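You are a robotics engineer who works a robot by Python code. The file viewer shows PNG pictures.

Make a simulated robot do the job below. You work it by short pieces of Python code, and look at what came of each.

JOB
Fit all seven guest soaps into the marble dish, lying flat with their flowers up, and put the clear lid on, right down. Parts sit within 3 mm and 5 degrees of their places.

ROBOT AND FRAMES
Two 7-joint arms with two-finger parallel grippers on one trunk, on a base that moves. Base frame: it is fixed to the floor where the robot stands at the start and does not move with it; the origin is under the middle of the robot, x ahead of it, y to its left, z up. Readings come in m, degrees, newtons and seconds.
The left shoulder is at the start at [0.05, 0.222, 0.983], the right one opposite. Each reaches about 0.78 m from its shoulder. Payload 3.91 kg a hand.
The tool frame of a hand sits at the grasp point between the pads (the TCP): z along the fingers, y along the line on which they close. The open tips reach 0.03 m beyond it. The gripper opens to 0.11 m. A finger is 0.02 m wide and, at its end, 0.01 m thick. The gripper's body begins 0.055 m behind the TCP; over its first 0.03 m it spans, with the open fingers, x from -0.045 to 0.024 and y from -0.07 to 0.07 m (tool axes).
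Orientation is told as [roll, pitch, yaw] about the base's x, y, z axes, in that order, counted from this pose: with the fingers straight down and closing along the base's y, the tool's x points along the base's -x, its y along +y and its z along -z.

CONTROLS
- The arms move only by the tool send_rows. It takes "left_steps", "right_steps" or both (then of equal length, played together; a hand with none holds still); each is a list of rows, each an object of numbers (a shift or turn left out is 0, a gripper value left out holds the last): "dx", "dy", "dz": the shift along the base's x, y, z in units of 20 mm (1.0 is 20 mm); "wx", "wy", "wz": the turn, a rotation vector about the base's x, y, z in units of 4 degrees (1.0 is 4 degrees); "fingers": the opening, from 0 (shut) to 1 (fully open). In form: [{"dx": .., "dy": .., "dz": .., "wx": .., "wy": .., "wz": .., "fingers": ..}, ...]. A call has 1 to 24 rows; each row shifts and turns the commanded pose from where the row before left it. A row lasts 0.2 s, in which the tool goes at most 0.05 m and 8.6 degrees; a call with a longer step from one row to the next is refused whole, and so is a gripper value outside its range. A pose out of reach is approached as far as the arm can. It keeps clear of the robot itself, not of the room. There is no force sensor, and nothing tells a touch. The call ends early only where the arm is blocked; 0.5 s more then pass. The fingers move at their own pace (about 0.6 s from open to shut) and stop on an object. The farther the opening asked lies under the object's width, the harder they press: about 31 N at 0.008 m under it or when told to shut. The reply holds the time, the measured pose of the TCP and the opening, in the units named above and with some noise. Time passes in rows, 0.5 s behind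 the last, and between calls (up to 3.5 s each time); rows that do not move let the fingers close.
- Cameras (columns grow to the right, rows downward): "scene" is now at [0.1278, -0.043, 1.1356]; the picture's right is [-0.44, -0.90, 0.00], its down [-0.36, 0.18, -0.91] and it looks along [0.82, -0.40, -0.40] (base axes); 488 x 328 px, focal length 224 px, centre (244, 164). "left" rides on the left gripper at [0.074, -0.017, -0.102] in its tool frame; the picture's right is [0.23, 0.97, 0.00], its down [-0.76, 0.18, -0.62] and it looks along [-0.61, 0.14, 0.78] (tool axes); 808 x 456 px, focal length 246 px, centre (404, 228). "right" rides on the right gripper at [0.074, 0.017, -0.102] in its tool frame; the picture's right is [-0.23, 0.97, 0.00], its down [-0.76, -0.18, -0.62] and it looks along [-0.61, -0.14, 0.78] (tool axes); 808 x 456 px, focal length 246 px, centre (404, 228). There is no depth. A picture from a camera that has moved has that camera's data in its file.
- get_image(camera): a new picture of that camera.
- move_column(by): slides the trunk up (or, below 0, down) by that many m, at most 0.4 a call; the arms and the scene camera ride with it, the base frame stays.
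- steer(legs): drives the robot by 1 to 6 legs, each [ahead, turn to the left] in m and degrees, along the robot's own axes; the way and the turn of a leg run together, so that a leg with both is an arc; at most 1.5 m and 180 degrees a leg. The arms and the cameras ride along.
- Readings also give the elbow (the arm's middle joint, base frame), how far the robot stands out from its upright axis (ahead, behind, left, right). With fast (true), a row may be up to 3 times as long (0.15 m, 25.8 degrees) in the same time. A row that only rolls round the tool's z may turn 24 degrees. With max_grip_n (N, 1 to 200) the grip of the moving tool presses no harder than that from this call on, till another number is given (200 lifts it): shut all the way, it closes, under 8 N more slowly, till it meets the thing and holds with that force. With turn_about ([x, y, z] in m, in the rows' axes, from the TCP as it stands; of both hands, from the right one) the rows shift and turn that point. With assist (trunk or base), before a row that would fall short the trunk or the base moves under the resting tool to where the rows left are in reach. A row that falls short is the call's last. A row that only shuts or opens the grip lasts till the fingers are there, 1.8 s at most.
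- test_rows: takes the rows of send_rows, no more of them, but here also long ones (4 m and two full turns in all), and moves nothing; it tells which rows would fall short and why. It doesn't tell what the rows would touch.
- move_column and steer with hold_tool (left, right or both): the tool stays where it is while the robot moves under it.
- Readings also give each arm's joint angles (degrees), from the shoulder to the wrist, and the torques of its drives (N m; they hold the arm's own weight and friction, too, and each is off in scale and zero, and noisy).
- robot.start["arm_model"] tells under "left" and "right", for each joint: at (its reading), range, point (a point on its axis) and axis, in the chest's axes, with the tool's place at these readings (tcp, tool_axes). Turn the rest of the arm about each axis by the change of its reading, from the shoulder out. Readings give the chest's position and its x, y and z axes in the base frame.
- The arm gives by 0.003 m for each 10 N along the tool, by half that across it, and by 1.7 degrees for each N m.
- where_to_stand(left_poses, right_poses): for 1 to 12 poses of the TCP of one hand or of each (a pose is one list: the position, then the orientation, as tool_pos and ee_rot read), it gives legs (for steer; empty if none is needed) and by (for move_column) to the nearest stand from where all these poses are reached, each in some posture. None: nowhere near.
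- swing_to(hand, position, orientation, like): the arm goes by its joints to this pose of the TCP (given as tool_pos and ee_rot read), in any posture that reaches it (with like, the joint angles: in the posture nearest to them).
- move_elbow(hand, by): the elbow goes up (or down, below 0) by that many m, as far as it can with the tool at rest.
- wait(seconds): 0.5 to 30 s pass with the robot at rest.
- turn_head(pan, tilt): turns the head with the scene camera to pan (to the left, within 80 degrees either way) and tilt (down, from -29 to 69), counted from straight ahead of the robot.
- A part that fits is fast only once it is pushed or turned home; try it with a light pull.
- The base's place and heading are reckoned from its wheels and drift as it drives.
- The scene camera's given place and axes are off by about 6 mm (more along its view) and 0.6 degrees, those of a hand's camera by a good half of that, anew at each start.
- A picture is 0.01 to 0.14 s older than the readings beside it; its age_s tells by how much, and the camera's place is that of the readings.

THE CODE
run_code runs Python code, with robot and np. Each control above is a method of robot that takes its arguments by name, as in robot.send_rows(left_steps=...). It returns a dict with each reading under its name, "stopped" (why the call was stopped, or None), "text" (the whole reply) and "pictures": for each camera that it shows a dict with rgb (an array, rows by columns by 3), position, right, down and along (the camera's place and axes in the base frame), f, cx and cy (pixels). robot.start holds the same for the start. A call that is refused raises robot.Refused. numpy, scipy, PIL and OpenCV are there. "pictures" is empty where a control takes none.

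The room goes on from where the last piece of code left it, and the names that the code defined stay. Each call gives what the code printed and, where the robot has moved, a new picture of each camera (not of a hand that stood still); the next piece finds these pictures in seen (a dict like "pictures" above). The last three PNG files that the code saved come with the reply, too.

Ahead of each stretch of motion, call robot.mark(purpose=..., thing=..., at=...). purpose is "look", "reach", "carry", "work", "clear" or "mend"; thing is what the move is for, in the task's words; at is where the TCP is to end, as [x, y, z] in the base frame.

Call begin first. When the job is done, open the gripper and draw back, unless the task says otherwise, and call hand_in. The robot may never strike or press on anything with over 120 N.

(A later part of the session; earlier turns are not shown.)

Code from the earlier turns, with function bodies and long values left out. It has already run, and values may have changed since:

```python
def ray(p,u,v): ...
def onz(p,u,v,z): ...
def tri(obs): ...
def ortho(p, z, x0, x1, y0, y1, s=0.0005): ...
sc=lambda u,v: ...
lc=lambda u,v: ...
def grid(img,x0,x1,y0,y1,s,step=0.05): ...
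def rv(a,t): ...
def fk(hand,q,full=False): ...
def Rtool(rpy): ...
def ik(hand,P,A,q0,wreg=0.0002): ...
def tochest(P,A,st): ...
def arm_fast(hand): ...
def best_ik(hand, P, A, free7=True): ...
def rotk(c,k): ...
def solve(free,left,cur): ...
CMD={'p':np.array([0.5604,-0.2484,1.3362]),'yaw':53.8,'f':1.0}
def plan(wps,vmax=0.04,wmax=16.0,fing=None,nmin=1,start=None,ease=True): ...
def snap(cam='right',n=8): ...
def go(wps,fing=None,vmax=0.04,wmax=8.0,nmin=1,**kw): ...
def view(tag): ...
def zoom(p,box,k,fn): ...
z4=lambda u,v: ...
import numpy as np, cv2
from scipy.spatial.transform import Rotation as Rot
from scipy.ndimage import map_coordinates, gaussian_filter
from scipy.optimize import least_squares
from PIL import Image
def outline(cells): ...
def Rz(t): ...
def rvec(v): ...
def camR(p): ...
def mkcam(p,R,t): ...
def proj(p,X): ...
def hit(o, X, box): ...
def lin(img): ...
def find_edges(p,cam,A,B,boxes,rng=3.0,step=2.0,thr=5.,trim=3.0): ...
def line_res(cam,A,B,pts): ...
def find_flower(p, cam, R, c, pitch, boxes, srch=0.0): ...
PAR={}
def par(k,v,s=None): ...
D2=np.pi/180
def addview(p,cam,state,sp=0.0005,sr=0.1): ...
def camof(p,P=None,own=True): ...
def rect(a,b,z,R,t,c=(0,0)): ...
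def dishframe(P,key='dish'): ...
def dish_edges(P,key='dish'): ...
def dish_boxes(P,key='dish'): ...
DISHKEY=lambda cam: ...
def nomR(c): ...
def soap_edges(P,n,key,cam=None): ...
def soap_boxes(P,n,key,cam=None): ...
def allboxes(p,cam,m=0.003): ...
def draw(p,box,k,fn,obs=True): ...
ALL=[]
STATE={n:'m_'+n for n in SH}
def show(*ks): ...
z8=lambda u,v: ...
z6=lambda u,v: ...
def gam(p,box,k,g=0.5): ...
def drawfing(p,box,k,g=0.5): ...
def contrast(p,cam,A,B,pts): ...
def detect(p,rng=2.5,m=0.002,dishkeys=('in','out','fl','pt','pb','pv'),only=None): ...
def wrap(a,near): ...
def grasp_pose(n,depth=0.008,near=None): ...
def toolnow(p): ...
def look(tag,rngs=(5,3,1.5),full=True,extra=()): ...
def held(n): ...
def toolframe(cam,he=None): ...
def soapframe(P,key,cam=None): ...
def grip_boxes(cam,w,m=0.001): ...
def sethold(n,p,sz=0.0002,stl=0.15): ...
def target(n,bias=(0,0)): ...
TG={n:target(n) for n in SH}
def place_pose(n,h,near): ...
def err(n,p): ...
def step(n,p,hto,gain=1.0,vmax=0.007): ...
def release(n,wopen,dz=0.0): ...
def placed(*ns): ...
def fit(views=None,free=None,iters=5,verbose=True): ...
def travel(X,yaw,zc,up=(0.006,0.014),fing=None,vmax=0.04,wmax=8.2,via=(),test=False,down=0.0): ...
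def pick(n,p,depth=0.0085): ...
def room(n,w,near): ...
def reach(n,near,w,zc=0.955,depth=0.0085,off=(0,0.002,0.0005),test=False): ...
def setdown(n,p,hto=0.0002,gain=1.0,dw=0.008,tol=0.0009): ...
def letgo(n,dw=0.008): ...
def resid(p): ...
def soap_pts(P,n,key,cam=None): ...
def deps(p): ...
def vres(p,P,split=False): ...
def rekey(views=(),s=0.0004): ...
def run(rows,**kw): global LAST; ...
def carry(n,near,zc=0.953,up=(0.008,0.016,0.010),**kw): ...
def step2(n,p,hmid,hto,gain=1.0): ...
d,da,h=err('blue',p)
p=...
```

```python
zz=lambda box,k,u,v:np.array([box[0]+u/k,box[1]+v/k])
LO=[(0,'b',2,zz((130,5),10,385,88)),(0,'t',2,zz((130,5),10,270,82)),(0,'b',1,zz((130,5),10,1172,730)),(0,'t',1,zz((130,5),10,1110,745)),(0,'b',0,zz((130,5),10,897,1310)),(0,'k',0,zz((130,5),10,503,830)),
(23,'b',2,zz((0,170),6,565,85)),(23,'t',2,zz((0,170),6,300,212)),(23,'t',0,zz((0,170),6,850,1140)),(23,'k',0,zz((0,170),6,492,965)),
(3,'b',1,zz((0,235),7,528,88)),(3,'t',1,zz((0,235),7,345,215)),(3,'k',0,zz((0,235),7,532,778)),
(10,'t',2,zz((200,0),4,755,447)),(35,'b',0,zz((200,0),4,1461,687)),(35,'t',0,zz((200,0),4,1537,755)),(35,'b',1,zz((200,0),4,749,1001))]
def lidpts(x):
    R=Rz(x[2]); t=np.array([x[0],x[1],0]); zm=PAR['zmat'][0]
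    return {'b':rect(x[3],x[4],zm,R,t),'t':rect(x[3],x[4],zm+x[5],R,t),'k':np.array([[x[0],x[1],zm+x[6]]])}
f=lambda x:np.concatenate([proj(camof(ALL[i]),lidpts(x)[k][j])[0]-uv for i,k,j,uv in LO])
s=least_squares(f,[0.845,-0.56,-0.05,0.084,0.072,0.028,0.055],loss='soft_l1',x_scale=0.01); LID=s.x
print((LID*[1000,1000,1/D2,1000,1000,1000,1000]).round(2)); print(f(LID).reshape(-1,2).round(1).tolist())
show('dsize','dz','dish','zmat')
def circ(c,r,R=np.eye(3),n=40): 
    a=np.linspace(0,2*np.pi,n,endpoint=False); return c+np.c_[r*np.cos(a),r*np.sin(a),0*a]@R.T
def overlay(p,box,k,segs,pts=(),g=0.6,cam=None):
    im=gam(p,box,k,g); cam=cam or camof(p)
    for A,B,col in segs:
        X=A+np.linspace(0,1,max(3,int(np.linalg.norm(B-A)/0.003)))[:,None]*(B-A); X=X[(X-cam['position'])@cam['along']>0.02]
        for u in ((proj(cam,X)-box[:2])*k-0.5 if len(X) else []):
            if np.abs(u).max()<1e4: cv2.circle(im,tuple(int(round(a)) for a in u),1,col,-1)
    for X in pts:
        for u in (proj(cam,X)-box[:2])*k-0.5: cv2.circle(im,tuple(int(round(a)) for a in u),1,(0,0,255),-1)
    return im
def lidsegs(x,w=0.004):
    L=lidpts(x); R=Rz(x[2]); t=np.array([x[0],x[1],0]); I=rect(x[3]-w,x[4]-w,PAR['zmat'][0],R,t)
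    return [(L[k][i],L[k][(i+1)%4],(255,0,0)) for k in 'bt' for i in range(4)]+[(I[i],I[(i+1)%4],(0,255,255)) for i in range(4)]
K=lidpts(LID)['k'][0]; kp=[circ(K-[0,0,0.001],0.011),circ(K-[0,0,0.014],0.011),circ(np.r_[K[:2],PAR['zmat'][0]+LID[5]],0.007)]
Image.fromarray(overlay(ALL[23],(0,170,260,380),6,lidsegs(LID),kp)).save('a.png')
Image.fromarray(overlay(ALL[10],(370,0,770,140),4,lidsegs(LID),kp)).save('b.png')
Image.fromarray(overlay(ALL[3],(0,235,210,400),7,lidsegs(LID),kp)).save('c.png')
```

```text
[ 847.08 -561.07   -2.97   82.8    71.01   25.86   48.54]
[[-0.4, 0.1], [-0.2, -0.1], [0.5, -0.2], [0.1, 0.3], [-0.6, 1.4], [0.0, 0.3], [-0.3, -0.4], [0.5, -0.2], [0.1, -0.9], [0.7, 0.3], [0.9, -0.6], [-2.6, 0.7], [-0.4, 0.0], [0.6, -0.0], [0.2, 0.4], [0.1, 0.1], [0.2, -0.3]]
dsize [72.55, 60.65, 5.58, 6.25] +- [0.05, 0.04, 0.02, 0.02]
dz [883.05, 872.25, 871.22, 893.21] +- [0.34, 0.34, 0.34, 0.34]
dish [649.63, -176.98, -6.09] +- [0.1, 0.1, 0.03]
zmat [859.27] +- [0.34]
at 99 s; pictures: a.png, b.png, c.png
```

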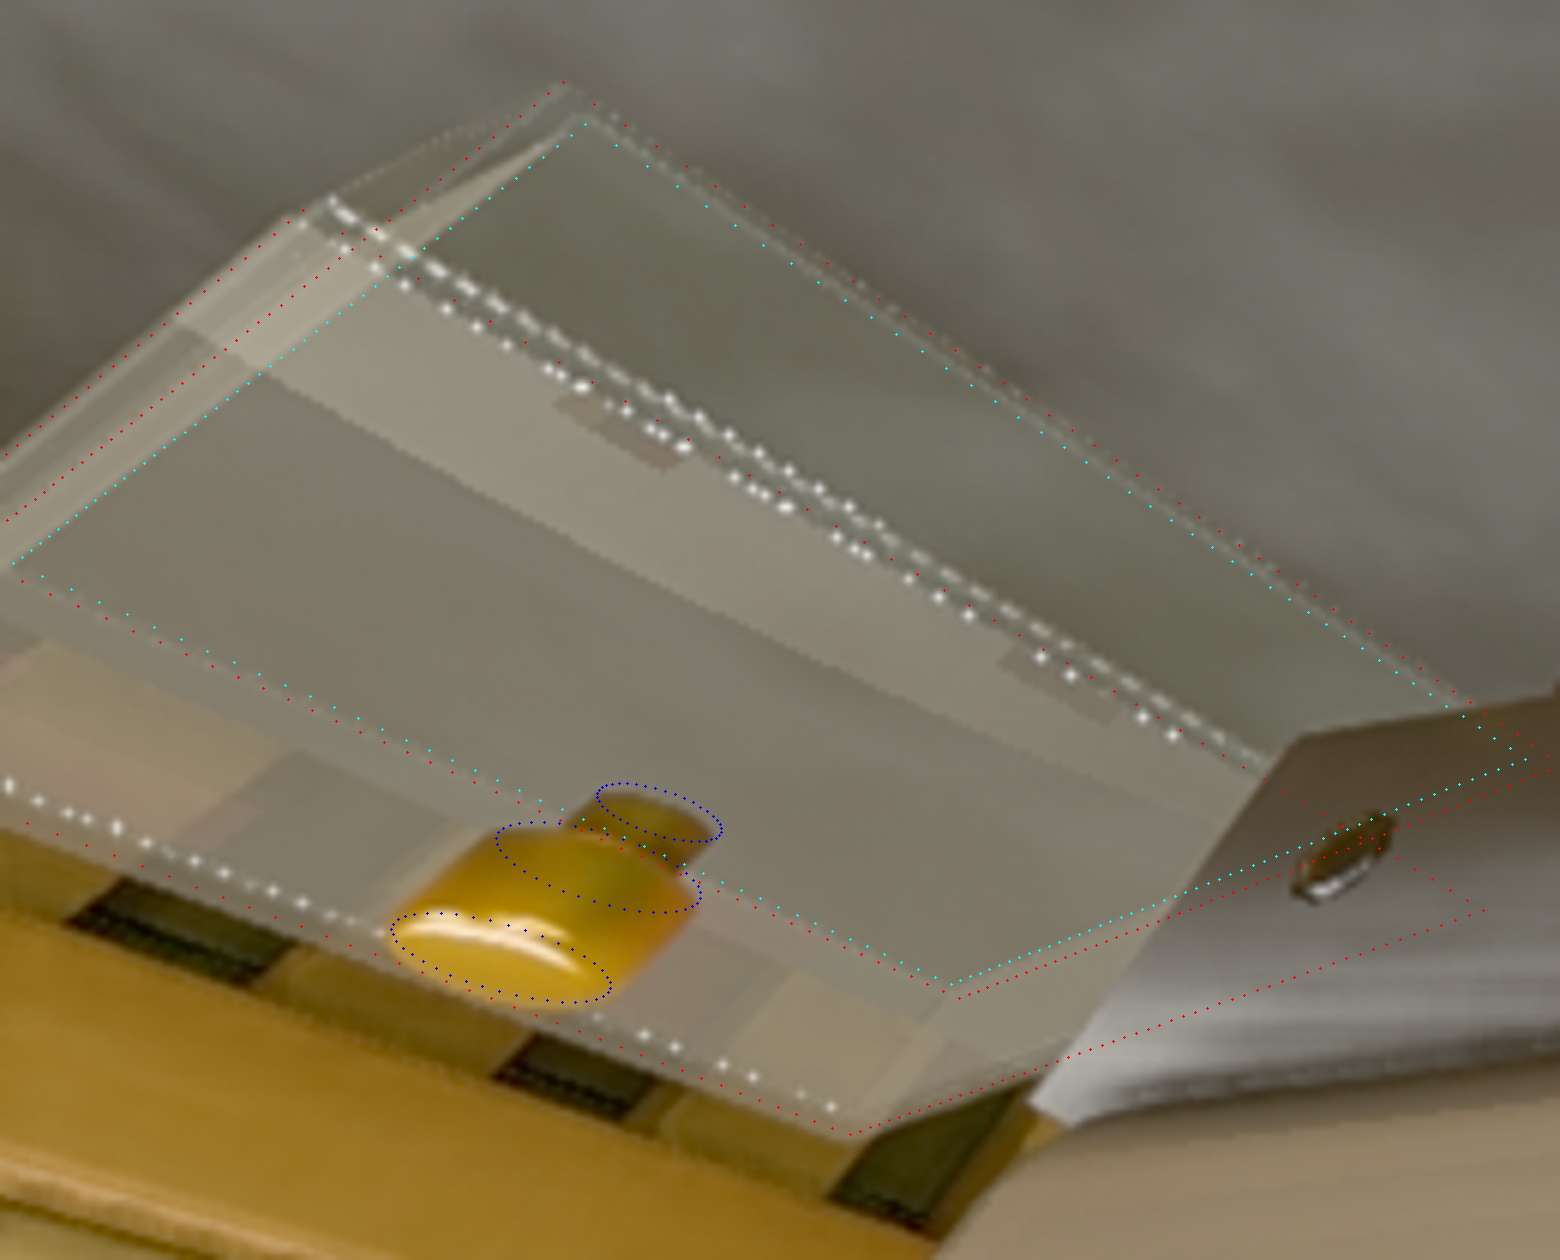

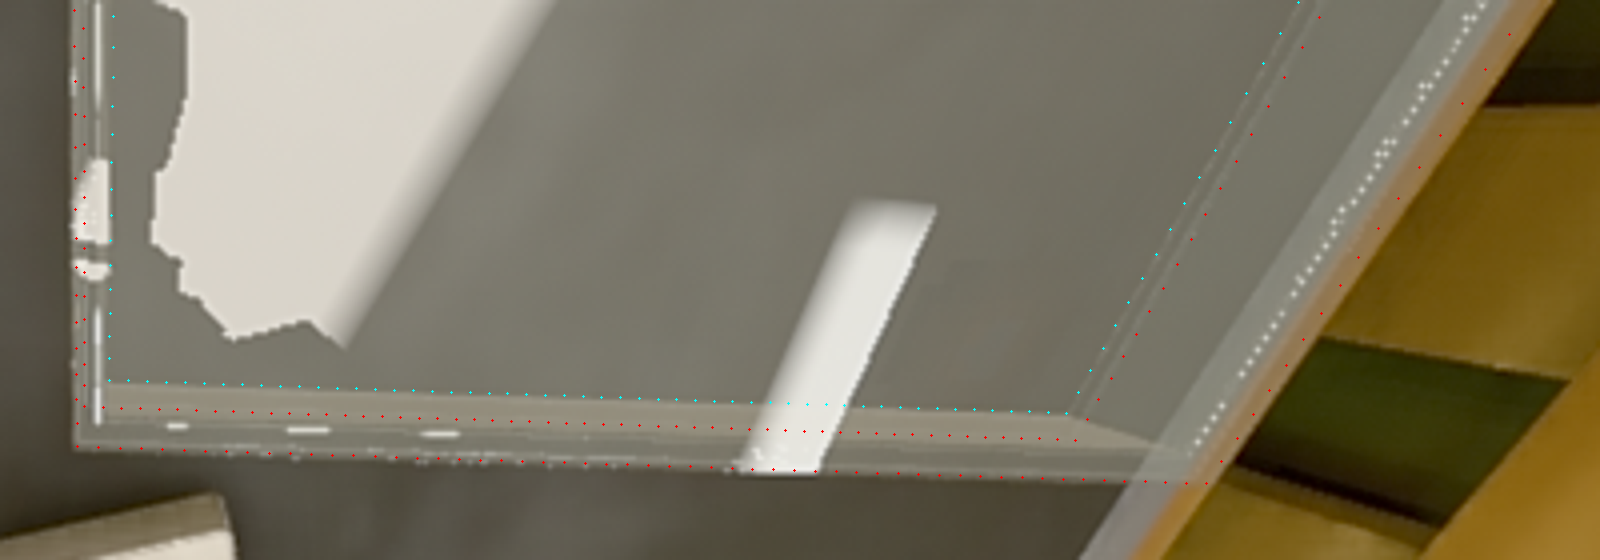

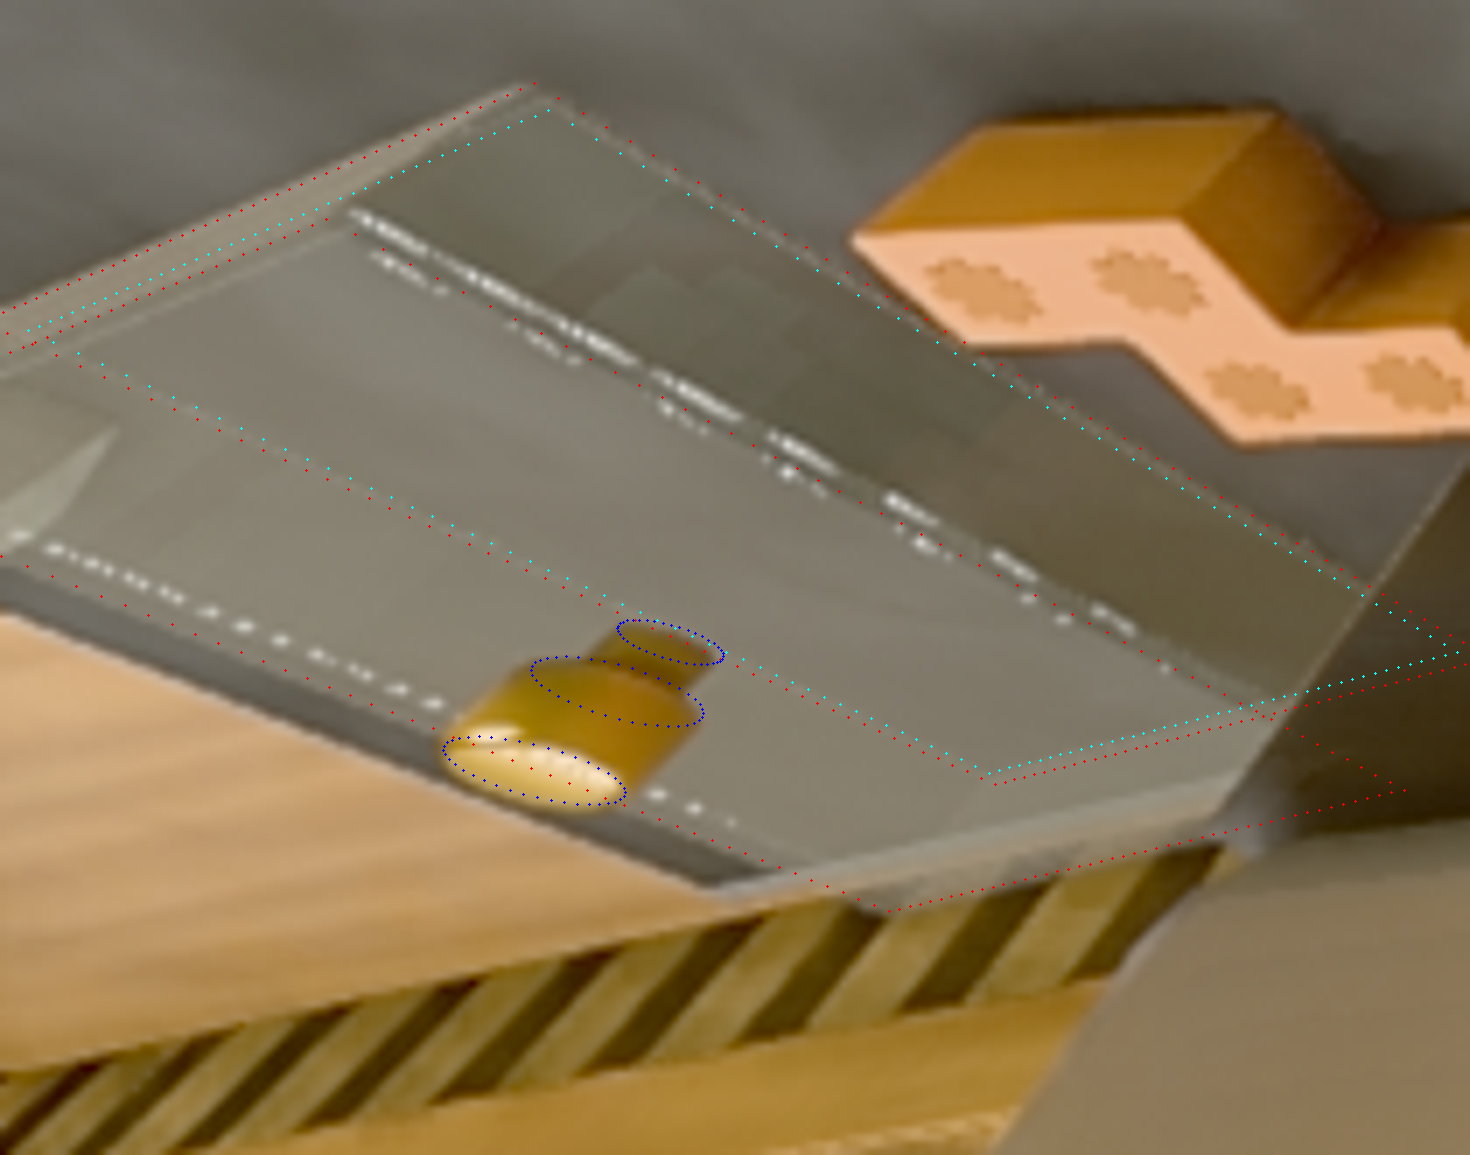

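```python
ZK=PAR['zmat'][0]+LID[5]+0.004+0.03
Xg=np.array([LID[0],LID[1],ZK]); yawg=LID[2]/D2-90; print(Xg,yawg)
OFF=np.array([0.0004,0.0019,0.0005])
_=travel(Xg+[0,0,0.036]-OFF,yawg-0.15,0.966,fing=0.40,test=True)
robot.mark(purpose="reach",thing="clear lid (knob)",at=Xg.round(4).tolist())
travel(Xg+[0,0,0.036]-OFF,yawg-0.15,0.966,fing=0.40)
p=view('lid_pre'); p2=snap(n=24); p['rgbf']=p2['rgbf']; p['rgb']=p2['rgb']; addview(p,'right',STATE); t,y,e=toolnow(p); print(t,e)
Image.fromarray(overlay(p,(180,0,660,290),3,lidsegs(LID,0.0033),kp)).save('a.png')
```

```text
[ 0.84707615 -0.56107178  0.91913048] -92.97485570812431
15 every row is in reach
t 102.7 cmd [ 0.8467 -0.563   0.9546] -93.12 | read [0.8459, -0.5627, 0.9532] [0.0, 0.0, -93.3] w 0.0441 q [26.4, 109.5, -69.9, 63.0, -51.8, 64.4, -84.7] tq [0.98, 18.22, 4.04, -4.31, 0.07, -0.08, 0.01] elb [0.5776, -0.5532, 1.2574]
[ 0.84644271 -0.56088193  0.95403526] [-1.92172936e-01  1.72973981e-02 -9.32104120e+01]
at 103 s; pictures: scene, right, a.png
```

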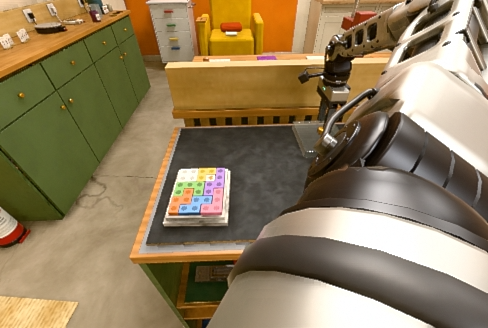

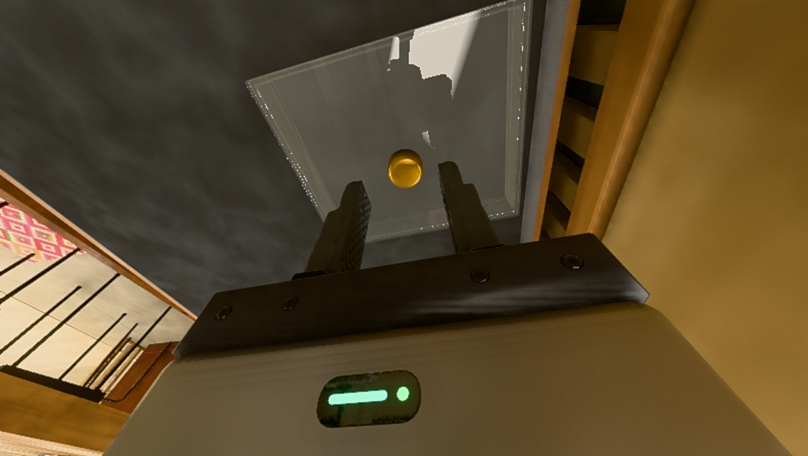

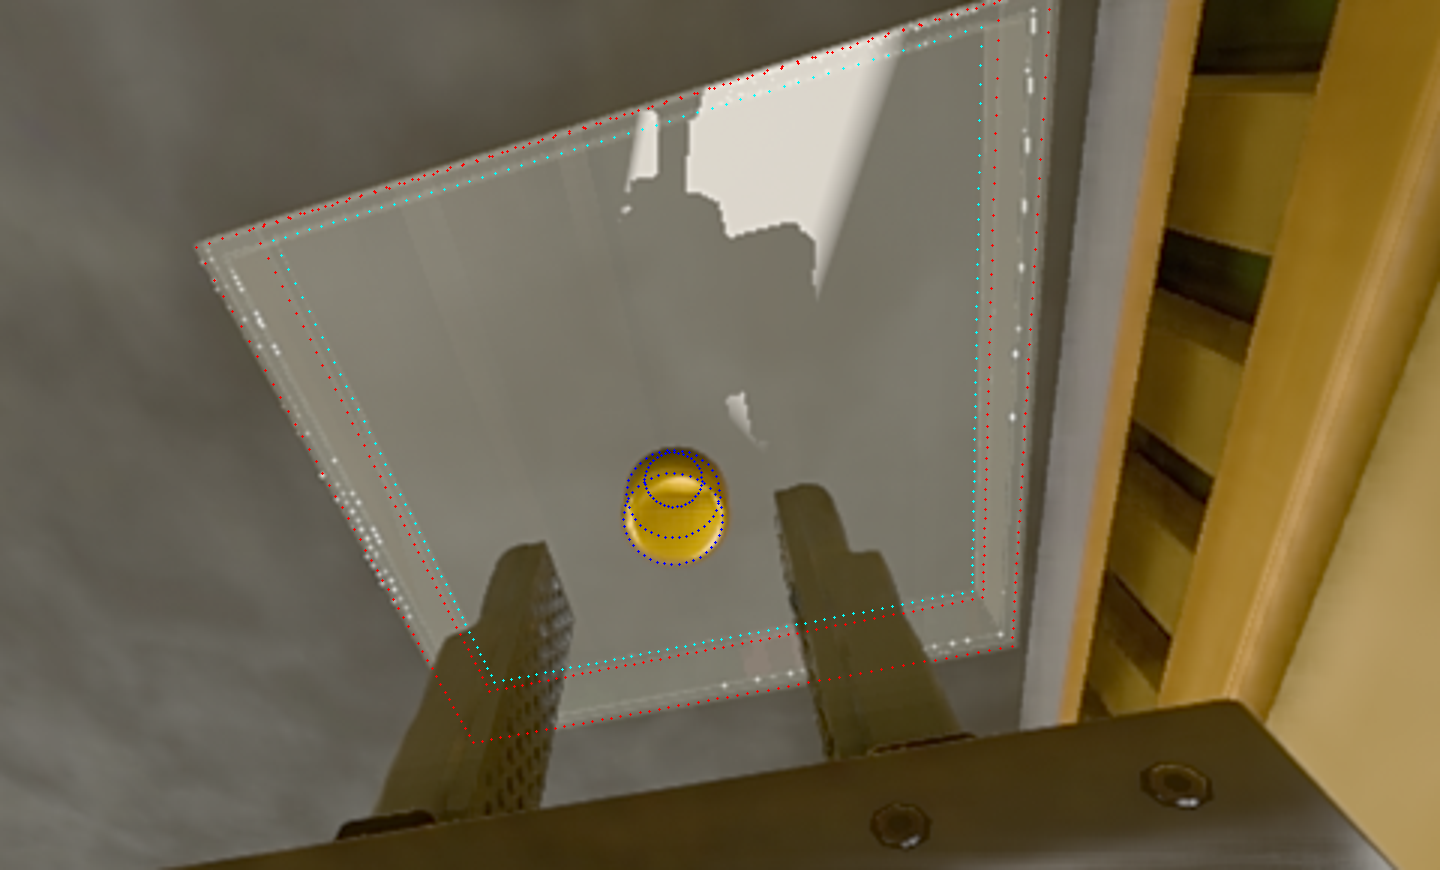

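```python
def prof(p,cam,A,B,boxes,nseg=4,rng=6,trim=0.06):
    """median profiles across an edge, in sub-segments; returns (uv, normal, ks, profile)"""
    g=p['rgbf'].mean(2); H,W=g.shape; out=[]; ks=np.arange(-rng,rng+.01,0.25)
    a,b=proj(cam,np.array([A,B])); t=(b-a)/np.linalg.norm(b-a); nr=np.array([-t[1],t[0]])
    for s0,s1 in zip(np.linspace(trim,1-trim,nseg+1)[:-1],np.linspace(trim,1-trim,nseg+1)[1:]):
        X=A+np.linspace(s0,s1,40)[:,None]*(B-A); uv=proj(cam,X)
        ok=(uv[:,0]>rng)&(uv[:,0]<W-rng)&(uv[:,1]>rng)&(uv[:,1]<H-rng)
        for bx in boxes: ok&=~hit(cam['position'],X,bx)
        if ok.sum()<12: continue
        G=uv[ok][:,None,:]+ks[None,:,None]*nr
        I=map_coordinates(g,[G[...,1]-0.5,G[...,0]-0.5],order=1)
        out.append((uv[ok].mean(0),nr,ks,np.median(I,0)))
    return out
def lid_sil(p,cam,T,Bm,rng=3.0,show_=False):
    # T, Bm: top and bottom outer corners; the silhouette is the bottom edge where the camera is outside that wall
    c=T.mean(0); obs=[]; bx=[(R,t,lo-0.002,hi+0.002) for R,t,lo,hi in grip_boxes(cam,p['w'])]
    for i in range(4):
        m=(T[i]+T[(i+1)%4])/2; nrm=(m-c)/np.linalg.norm(m-c); lev='b' if (cam['position']-m)@nrm>0 else 't'
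        E=(Bm if lev=='b' else T); A,B=E[i],E[(i+1)%4]
        for uv,nr,ks,I in prof(p,cam,A,B,bx):
            sg=np.sign((proj(cam,(A+B)/2+nrm*0.003)[0]-proj(cam,(A+B)/2)[0])@nr)  # outward along +nr?
            gr=-(I[4:]-I[:-4])*sg; kk=ks[2:-2]; w=np.where(np.abs(kk)<=rng)[0]; j=w[np.argmax(gr[w])]
            if gr[j]<4 or j in(w[0],w[-1]): continue
            d=(gr[j-1]-gr[j+1])/(2*(gr[j-1]-2*gr[j]+gr[j+1])); obs.append((lev,i,uv+(kk[j]+0.25*d)*nr,gr[j]))
    return obs
def lidfit(p,x0,free=(0,1,2,3,4),rng=3):
    cam=camof(p); x=np.array(x0,float); free=list(free)
    for it in range(3):
        L=lidpts(x); obs=lid_sil(p,cam,L['t'],L['b'],rng=rng if it==0 else 2)
        def f(v):
            y=x.copy(); y[free]=v; L=lidpts(y)
            return np.array([line_res(cam,L[l][i],L[l][(i+1)%4],u[None])[0] for l,i,u,g in obs])
        s=least_squares(f,x[free],loss='soft_l1',f_scale=0.3,x_scale=0.001); x[free]=s.x
    print((x*[1000,1000,1/D2,1000,1000,1000,1000]).round(2),[(l+str(i),round(r,2),int(g)) for (l,i,u,g),r in zip(obs,s.fun)])
    return x
LID1=lidfit(p,LID)
K=lidpts(LID1)['k'][0]; kp=[circ(K-[0,0,0.002],0.012),circ(K-[0,0,0.013],0.012)]
Image.fromarray(overlay(p,(350,130,470,230),10,[],kp,g=0.8)).save('a.png')
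```

```text
[ 847.62 -561.24   -3.06   83.88   71.75   25.86   48.54] [('b0', np.float64(-0.33), 80), ('b0', np.float64(0.24), 37), ('b0', np.float64(0.05), 36), ('b0', np.float64(-0.01), 36), ('t1', np.float64(0.07), 20), ('t1', np.float64(-0.08), 15), ('t2', np.float64(0.06), 13), ('t2', np.float64(-0.06), 13), ('t3', np.float64(0.14), 20), ('t3', np.float64(-0.02), 18), ('t3', np.float64(0.01), 19), ('t3', np.float64(-0.08), 18)]
at 103 s; pictures: a.png
```

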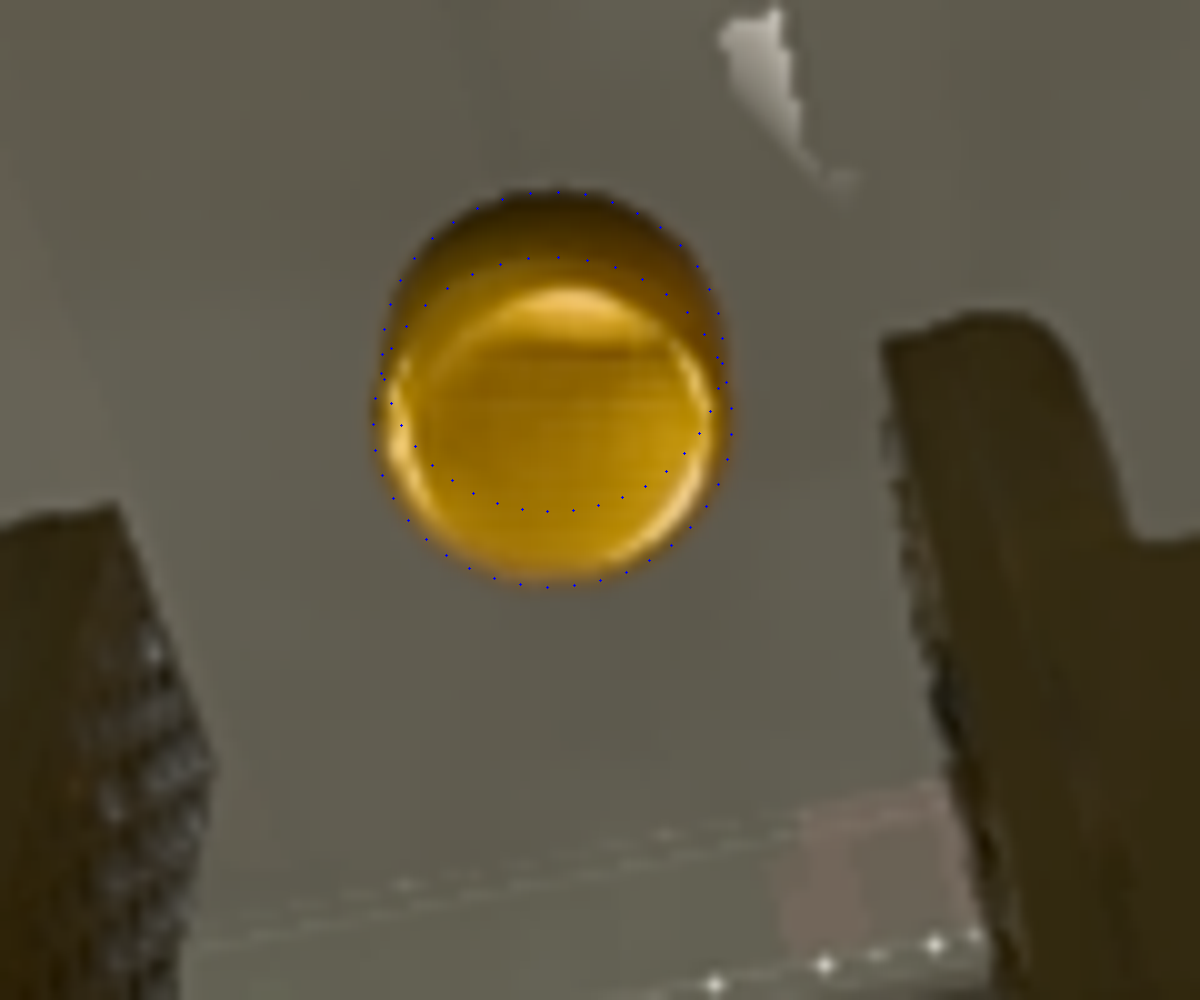

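```python
t,y,e=toolnow(p); Xg=np.array([LID1[0],LID1[1],ZK]); d=Xg-t; dy=LID1[2]/D2-90-y; print((d*1000).round(2),dy)
rows,Q=plan([(*(CMD['p']+d),CMD['yaw']+dy)],vmax=0.012,wmax=8)
run(rows+[{},{'fingers':0.0}],max_grip_n=200)
def lview(tag):
    p=view(tag); p2=snap(n=24); p['rgbf']=p2['rgbf']; p['rgb']=p2['rgb']; addview(p,'right',STATE); return p
p=lview('lid_grip'); t,y,e=toolnow(p); print(t,e)
LID2=lidfit(p,LID1)
K=lidpts(LID2)['k'][0]; kp=[circ(K-[0,0,0.002],0.012),circ(K-[0,0,0.013],0.012)]
Image.fromarray(overlay(p,(180,0,660,290),3,lidsegs(LID2,0.004),kp)).save('a.png')
```

```text
[  1.18  -0.35 -34.9 ] 0.15538533905379381
t 104.6 cmd [ 0.8479 -0.5633  0.9197] -92.97 | read [0.8477, -0.5613, 0.9194] [-0.2, 0.0, -92.7] w 0.0231 q [26.2, 105.5, -72.5, 60.7, -51.2, 61.1, -85.9] tq [1.6, 19.28, 4.05, -5.17, 0.17, 0.01, -0.06] elb [0.5901, -0.554, 1.2399]
[ 0.84788519 -0.56137153  0.91929715] [-1.09051139e-01  2.74101251e-02 -9.26656669e+01]
[ 843.12 -639.91   -3.14   83.81  149.88   25.86   48.54] [('b0', np.float64(-0.97), 68), ('b0', np.float64(0.43), 34), ('b0', np.float64(0.21), 33), ('b0', np.float64(-0.13), 32), ('t1', np.float64(0.11), 17), ('t1', np.float64(-0.14), 15), ('t3', np.float64(0.13), 16), ('t3', np.float64(-0.1), 18)]
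at 105 s; pictures: scene, right, a.png
```

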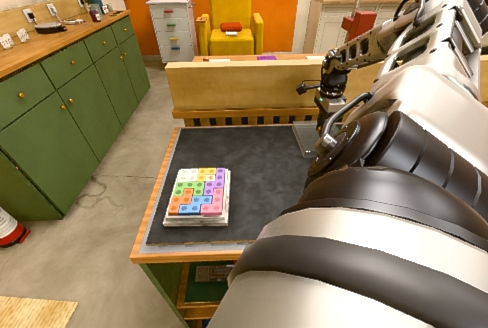

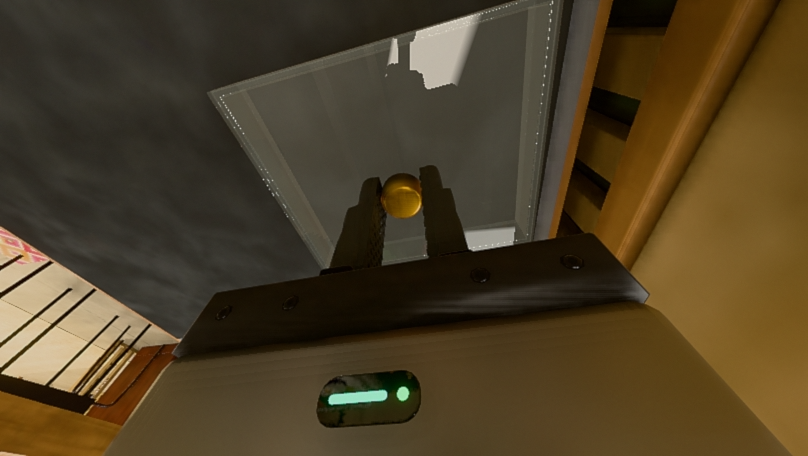

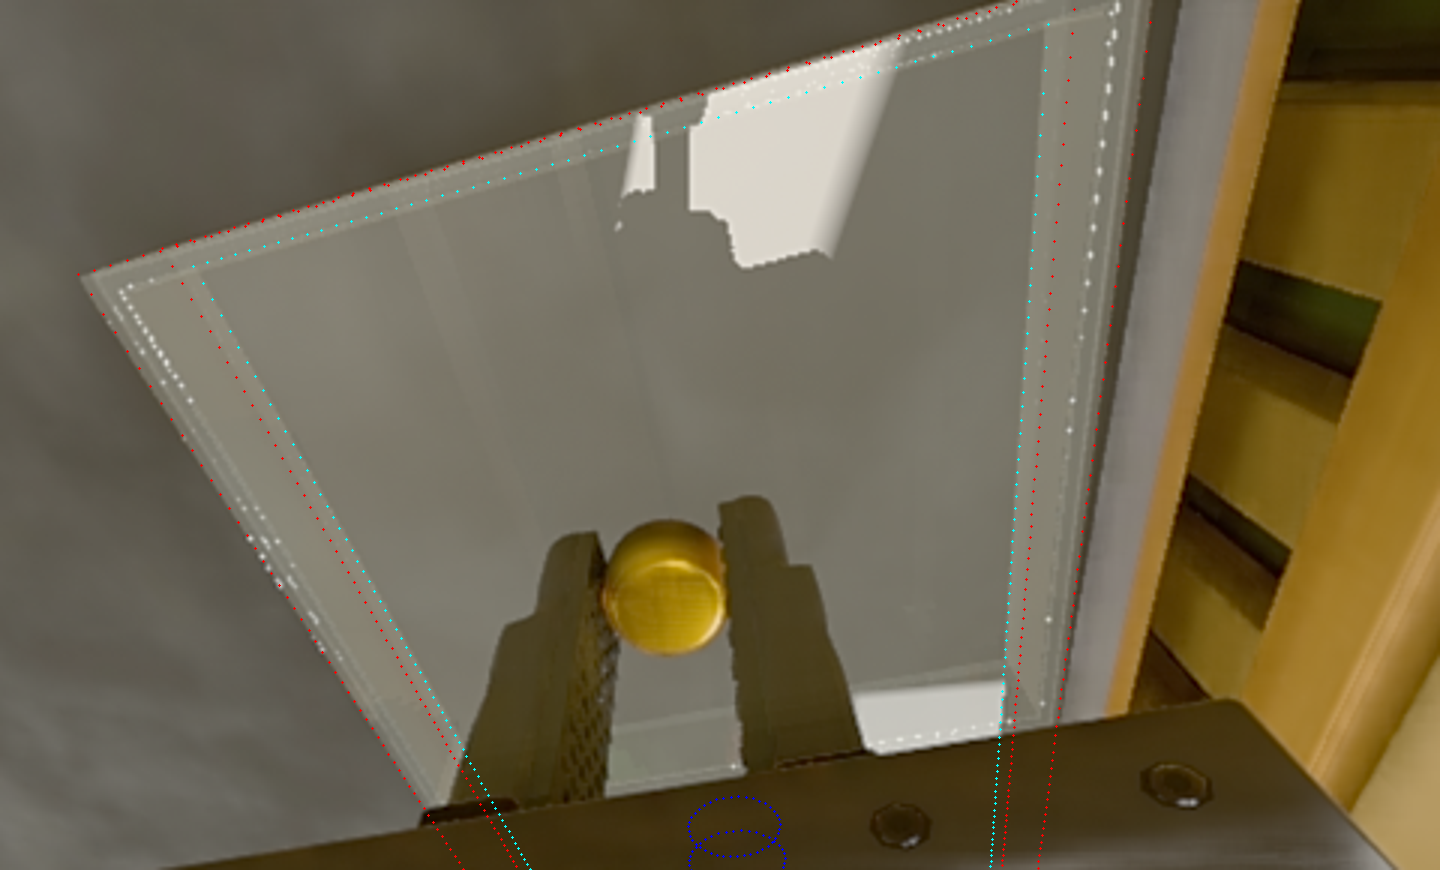

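```python
x0=LID1.copy(); x0[3]=0.0838; x0[4]=0.0717
LID2=lidfit(p,x0,free=(0,1,2))
K=lidpts(LID2)['k'][0]; kp=[circ(K-[0,0,0.002],0.0118),circ(K-[0,0,0.013],0.0118)]
Image.fromarray(overlay(p,(180,0,660,290),3,lidsegs(LID2,0.004),kp)).save('a.png')
Image.fromarray(overlay(p,(350,150,470,250),8,[],kp,g=0.8)).save('b.png')
R,t=toolframe(camof(p)); HL=(R.T@Rz(LID2[2]),R.T@(np.array([LID2[0],LID2[1],PAR['zmat'][0]])-t)); HEL=PAR['he_right'].copy()
print((HL[1]*1000).round(2),Rot.from_matrix(HL[0]).as_euler('xyz',degrees=True).round(2))
```

```text
[ 847.42 -561.81   -3.06   83.8    71.7    25.86   48.54] [('b0', np.float64(-1.26), 68), ('b0', np.float64(0.26), 34), ('b0', np.float64(0.17), 33), ('b0', np.float64(-0.04), 32), ('t1', np.float64(0.17), 19), ('t1', np.float64(0.02), 17), ('t1', np.float64(-0.1), 18), ('t1', np.float64(-0.32), 11), ('t3', np.float64(-0.1), 15), ('t3', np.float64(0.16), 18), ('t3', np.float64(0.0), 19), ('t3', np.float64(-0.1), 19)]
[  0.49  -0.33 -60.03] [-3.000e-02 -1.100e-01  8.961e+01]
at 105 s; pictures: a.png, b.png
```

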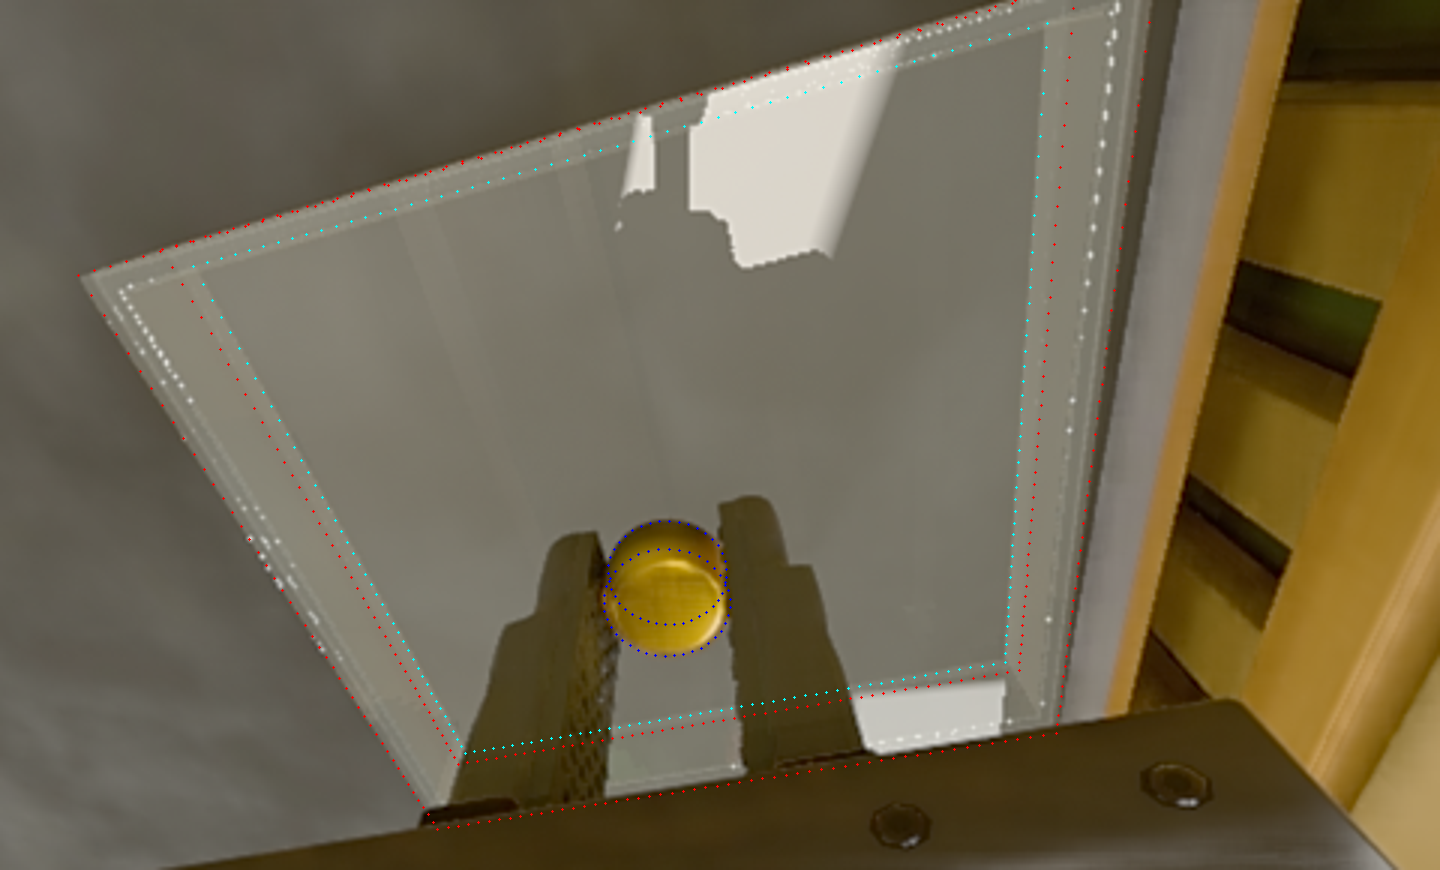

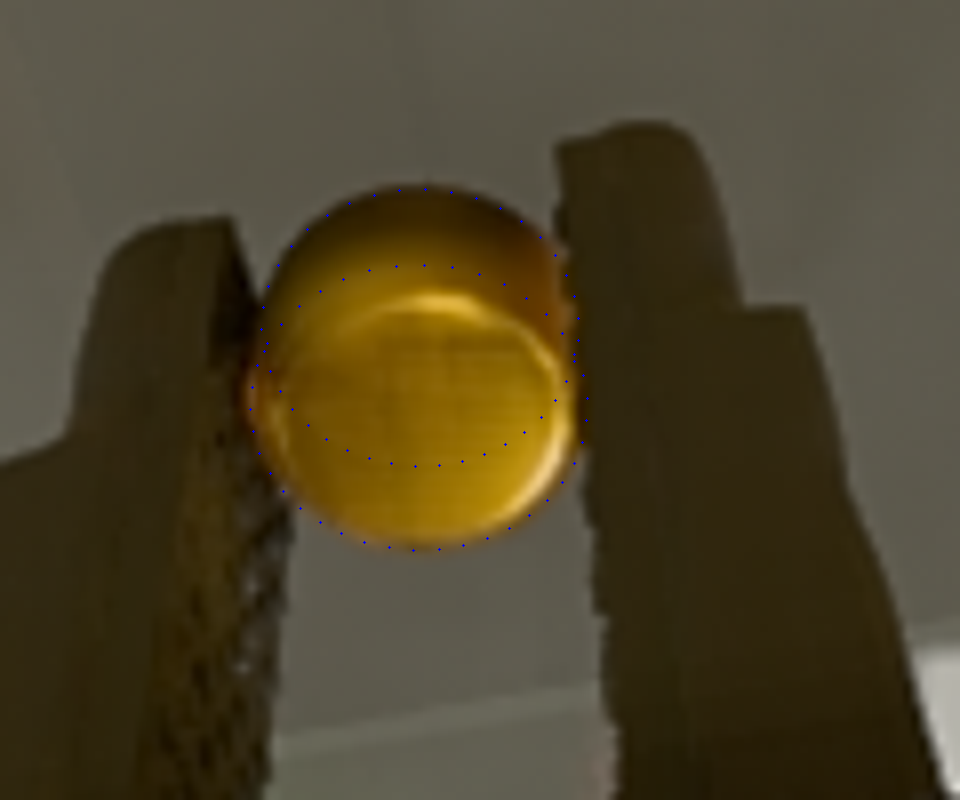

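```python
def lid_pose(h):
    R,t=dishframe(PAR); a=PAR['dish'][2]-np.arctan2(HL[0][1,0],HL[0][0,0])
    return t+[0,0,PAR['dz'][2]+h]-Rz(a)@HL[1],wrap(a/D2,-96)
def lid_now(p):
    R,t=toolframe(camof(p),HEL); return R@HL[0],t+R@HL[1]
def lid_err(p):
    Rl,tl=lid_now(p); R,t=dishframe(PAR); c=R.T@(tl-t); M=R.T@Rl; da=np.degrees(np.arctan2(M[1,0],M[0,0])); h=c[2]-PAR['dz'][2]
    print('lid off',(c[:2]*1000).round(2),'yaw',round(da,2),'height over flange',round(h*1000,2),'tilt',np.degrees([-M[1,2],M[0,2]]).round(2))
    return -R@np.r_[c[:2],0],-da,h
def lid_segs(Rl,tl,w=0.004):
    T=rect(0.0838,0.0717,LID[5],Rl,tl); Bm=rect(0.0838,0.0717,0,Rl,tl); I=rect(0.0838-w,0.0717-w,0,Rl,tl)
    return [(L[i],L[(i+1)%4],(255,0,0)) for L in (T,Bm) for i in range(4)]+[(I[i],I[(i+1)%4],(0,255,255)) for i in range(4)]
X,yaw=lid_pose(0.028); print(X,yaw)
robot.mark(purpose="carry",thing="clear lid",at=(X-[0,0,0.028]).round(4).tolist())
travel(X-np.array([0.0003,0.0021,0.0003]),yaw-0.15,0.976,up=(0.005,0.012,0.016),vmax=0.03)
p=lview('lid_hover')
for rng in (4,2,1.5):
    detect(p,rng=rng,dishkeys=('pt',)); fit([p],free={p['key']},iters=3,verbose=False)
show(p['key']); resid(p); t,y,e=toolnow(p); print(t,e,((t-CMD['p'])*1000).round(2)); lid_err(p)
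Image.fromarray(overlay(p,(180,0,660,290),3,lid_segs(*lid_now(p)),g=0.9)).save('a.png')
```

```text
[ 0.65000665 -0.17652868  0.95924963] -95.70240570148945
t 109.4 cmd [ 0.6497 -0.1786  0.9589] -95.85 | read [0.6496, -0.1786, 0.9604] [0.0, -0.1, -95.8] w 0.0231 q [-33.5, 125.2, 10.8, 117.3, -73.0, 54.0, 5.4] tq [6.57, 7.42, 5.04, -2.84, 0.1, -0.02, -0.07] elb [0.6286, -0.4136, 1.318]
v50 [-0.05, -0.13, -0.0, 0.0, 0.01, 0.01] +- [0.24, 0.22, 0.14, 0.07, 0.07, 0.03]
lid_hover  pt0:-0.20(0.18,9) pt3:0.15(0.10,7)
     y[1.94 0.36] g[-0.13  0.04] g[-0.07 -0.06] g[0.08 0.04] g[ 0.02 -0.04] o[ 0.03 -0.04] o[ 0.04 -0.03] o[-0.01  0.03] o[-0.03 -0.04] p[-0.06 -0.02] b[ 0.01 -0.  ] b[-0.11 -0.2 ] w[-0.11  0.07] w[ 0.01 -0.09] w[0.01 0.02]
[ 0.64902131 -0.17747822  0.96066038] [ 2.56693030e-02 -5.52059606e-02 -9.56971347e+01] [-0.69  1.15  1.71]
lid off [-0.85 -1.11] yaw 0.01 height over flange 29.41 tilt [-0.08 -0.14]
at 109 s; pictures: scene, right, a.png
```

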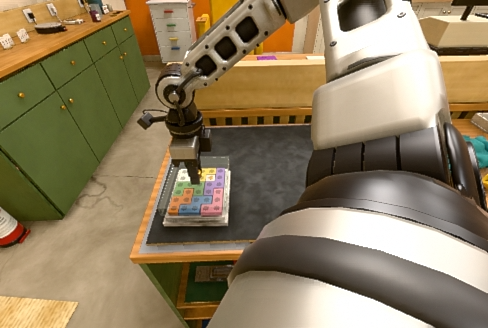

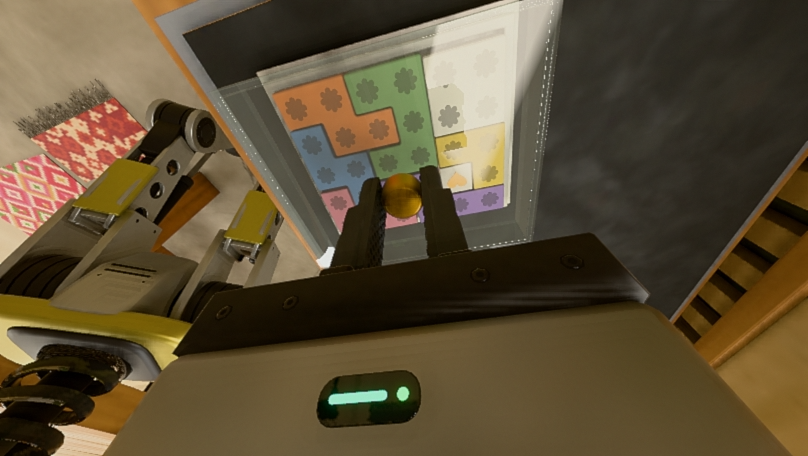

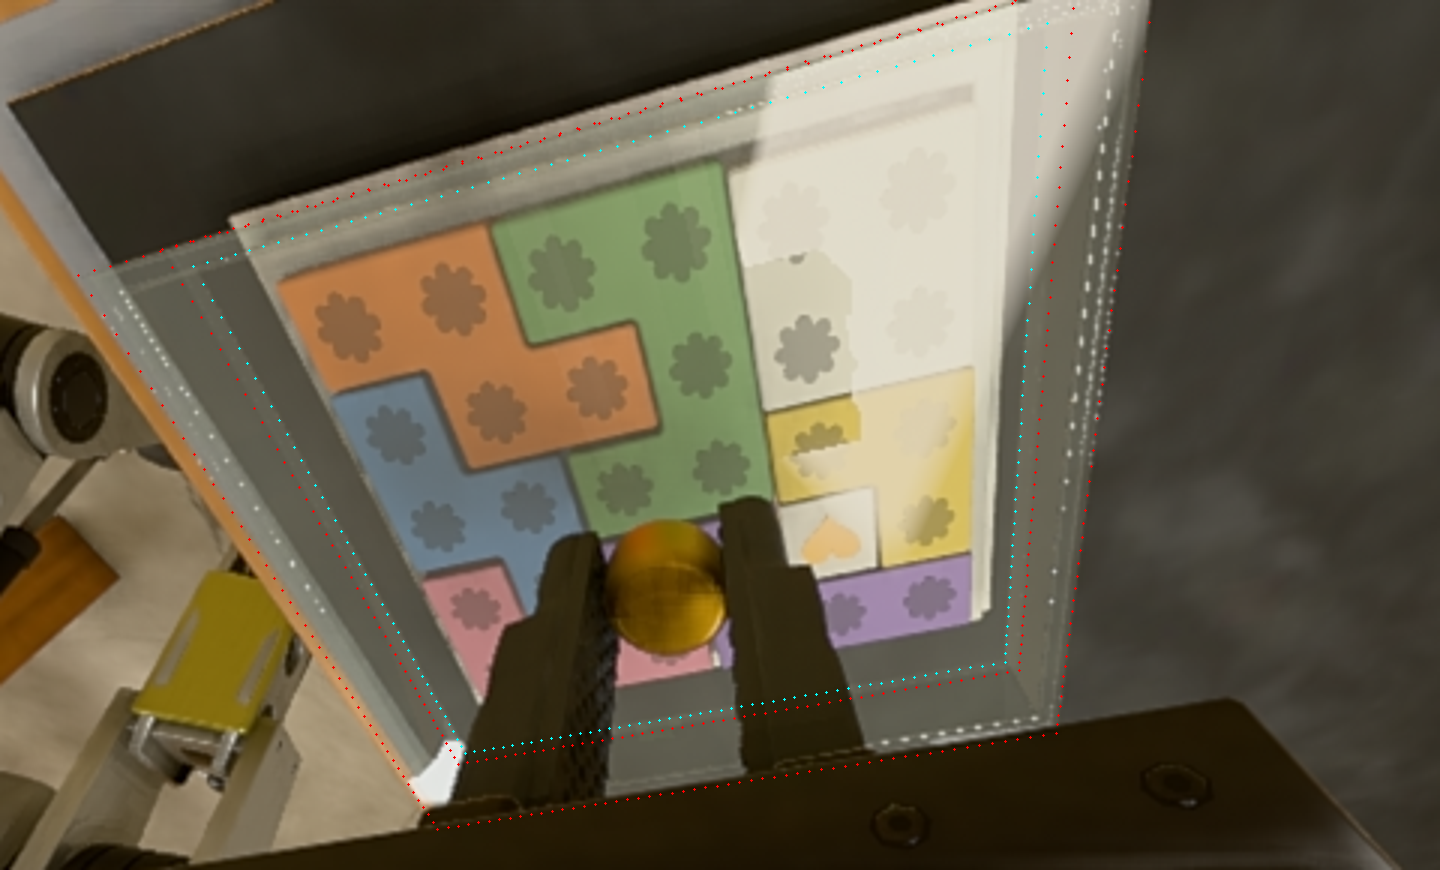

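```python
def lstep(p,hto,gain=0.8,vmax=0.006):
    d,da,h=lid_err(p); d=d*gain; d[2]=hto-h
    go([(*(CMD['p']+d),CMD['yaw']+da*gain)],vmax=vmax,nmin=2)
def llook(tag):
    p=lview(tag)
    for rng in (4,2,1.5):
        detect(p,rng=rng,dishkeys=('pt',)); fit([p],free={p['key']},iters=3,verbose=False)
    resid(p); t,y,e=toolnow(p); print(t.round(4),e.round(2),((t-CMD['p'])*1000).round(2)); lid_err(p)
    Image.fromarray(overlay(p,(180,0,660,290),3,lid_segs(*lid_now(p)),g=0.9)).save('a.png'); return p
lstep(p,0.0145); p=llook('lid_mid')
```

```text
lid off [-0.85 -1.11] yaw 0.01 height over flange 29.41 tilt [-0.08 -0.14]
t 110.3 cmd [ 0.6505 -0.1778  0.944 ] -95.86 | read [0.65, -0.1766, 0.9462] [0.0, -0.2, -95.8] w 0.0231 q [-37.1, 125.8, 11.3, 116.4, -74.3, 51.6, 6.1] tq [6.74, 7.92, 5.19, -2.52, 0.13, -0.08, -0.05] elb [0.6325, -0.4061, 1.31]
lid_mid  pt0:-0.15(0.11,4) pt3:0.02(0.14,7)
     y[-0.05 -0.06] g[-0.01  0.06] g[-0.03  0.02] g[-0.1   0.03] p[-0.03 -0.2 ] o[-0.1   0.01] o[ 0.02 -0.06] o[ 0.02 -0.11] o[0.04 0.  ] p[-0.05  0.  ] b[ 0.01 -0.06] b[ 0.03 -0.11] w[0.02 0.02] w[-0.06 -0.05] w[0.13 0.07]
[ 0.6506 -0.1759  0.9451] [ 9.00e-02 -1.10e-01 -9.57e+01] [0.07 1.88 1.09]
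lid off [0.58 0.52] yaw 0.0 height over flange 13.88 tilt [-0.14 -0.2 ]
at 110 s; pictures: scene, right, a.png
```

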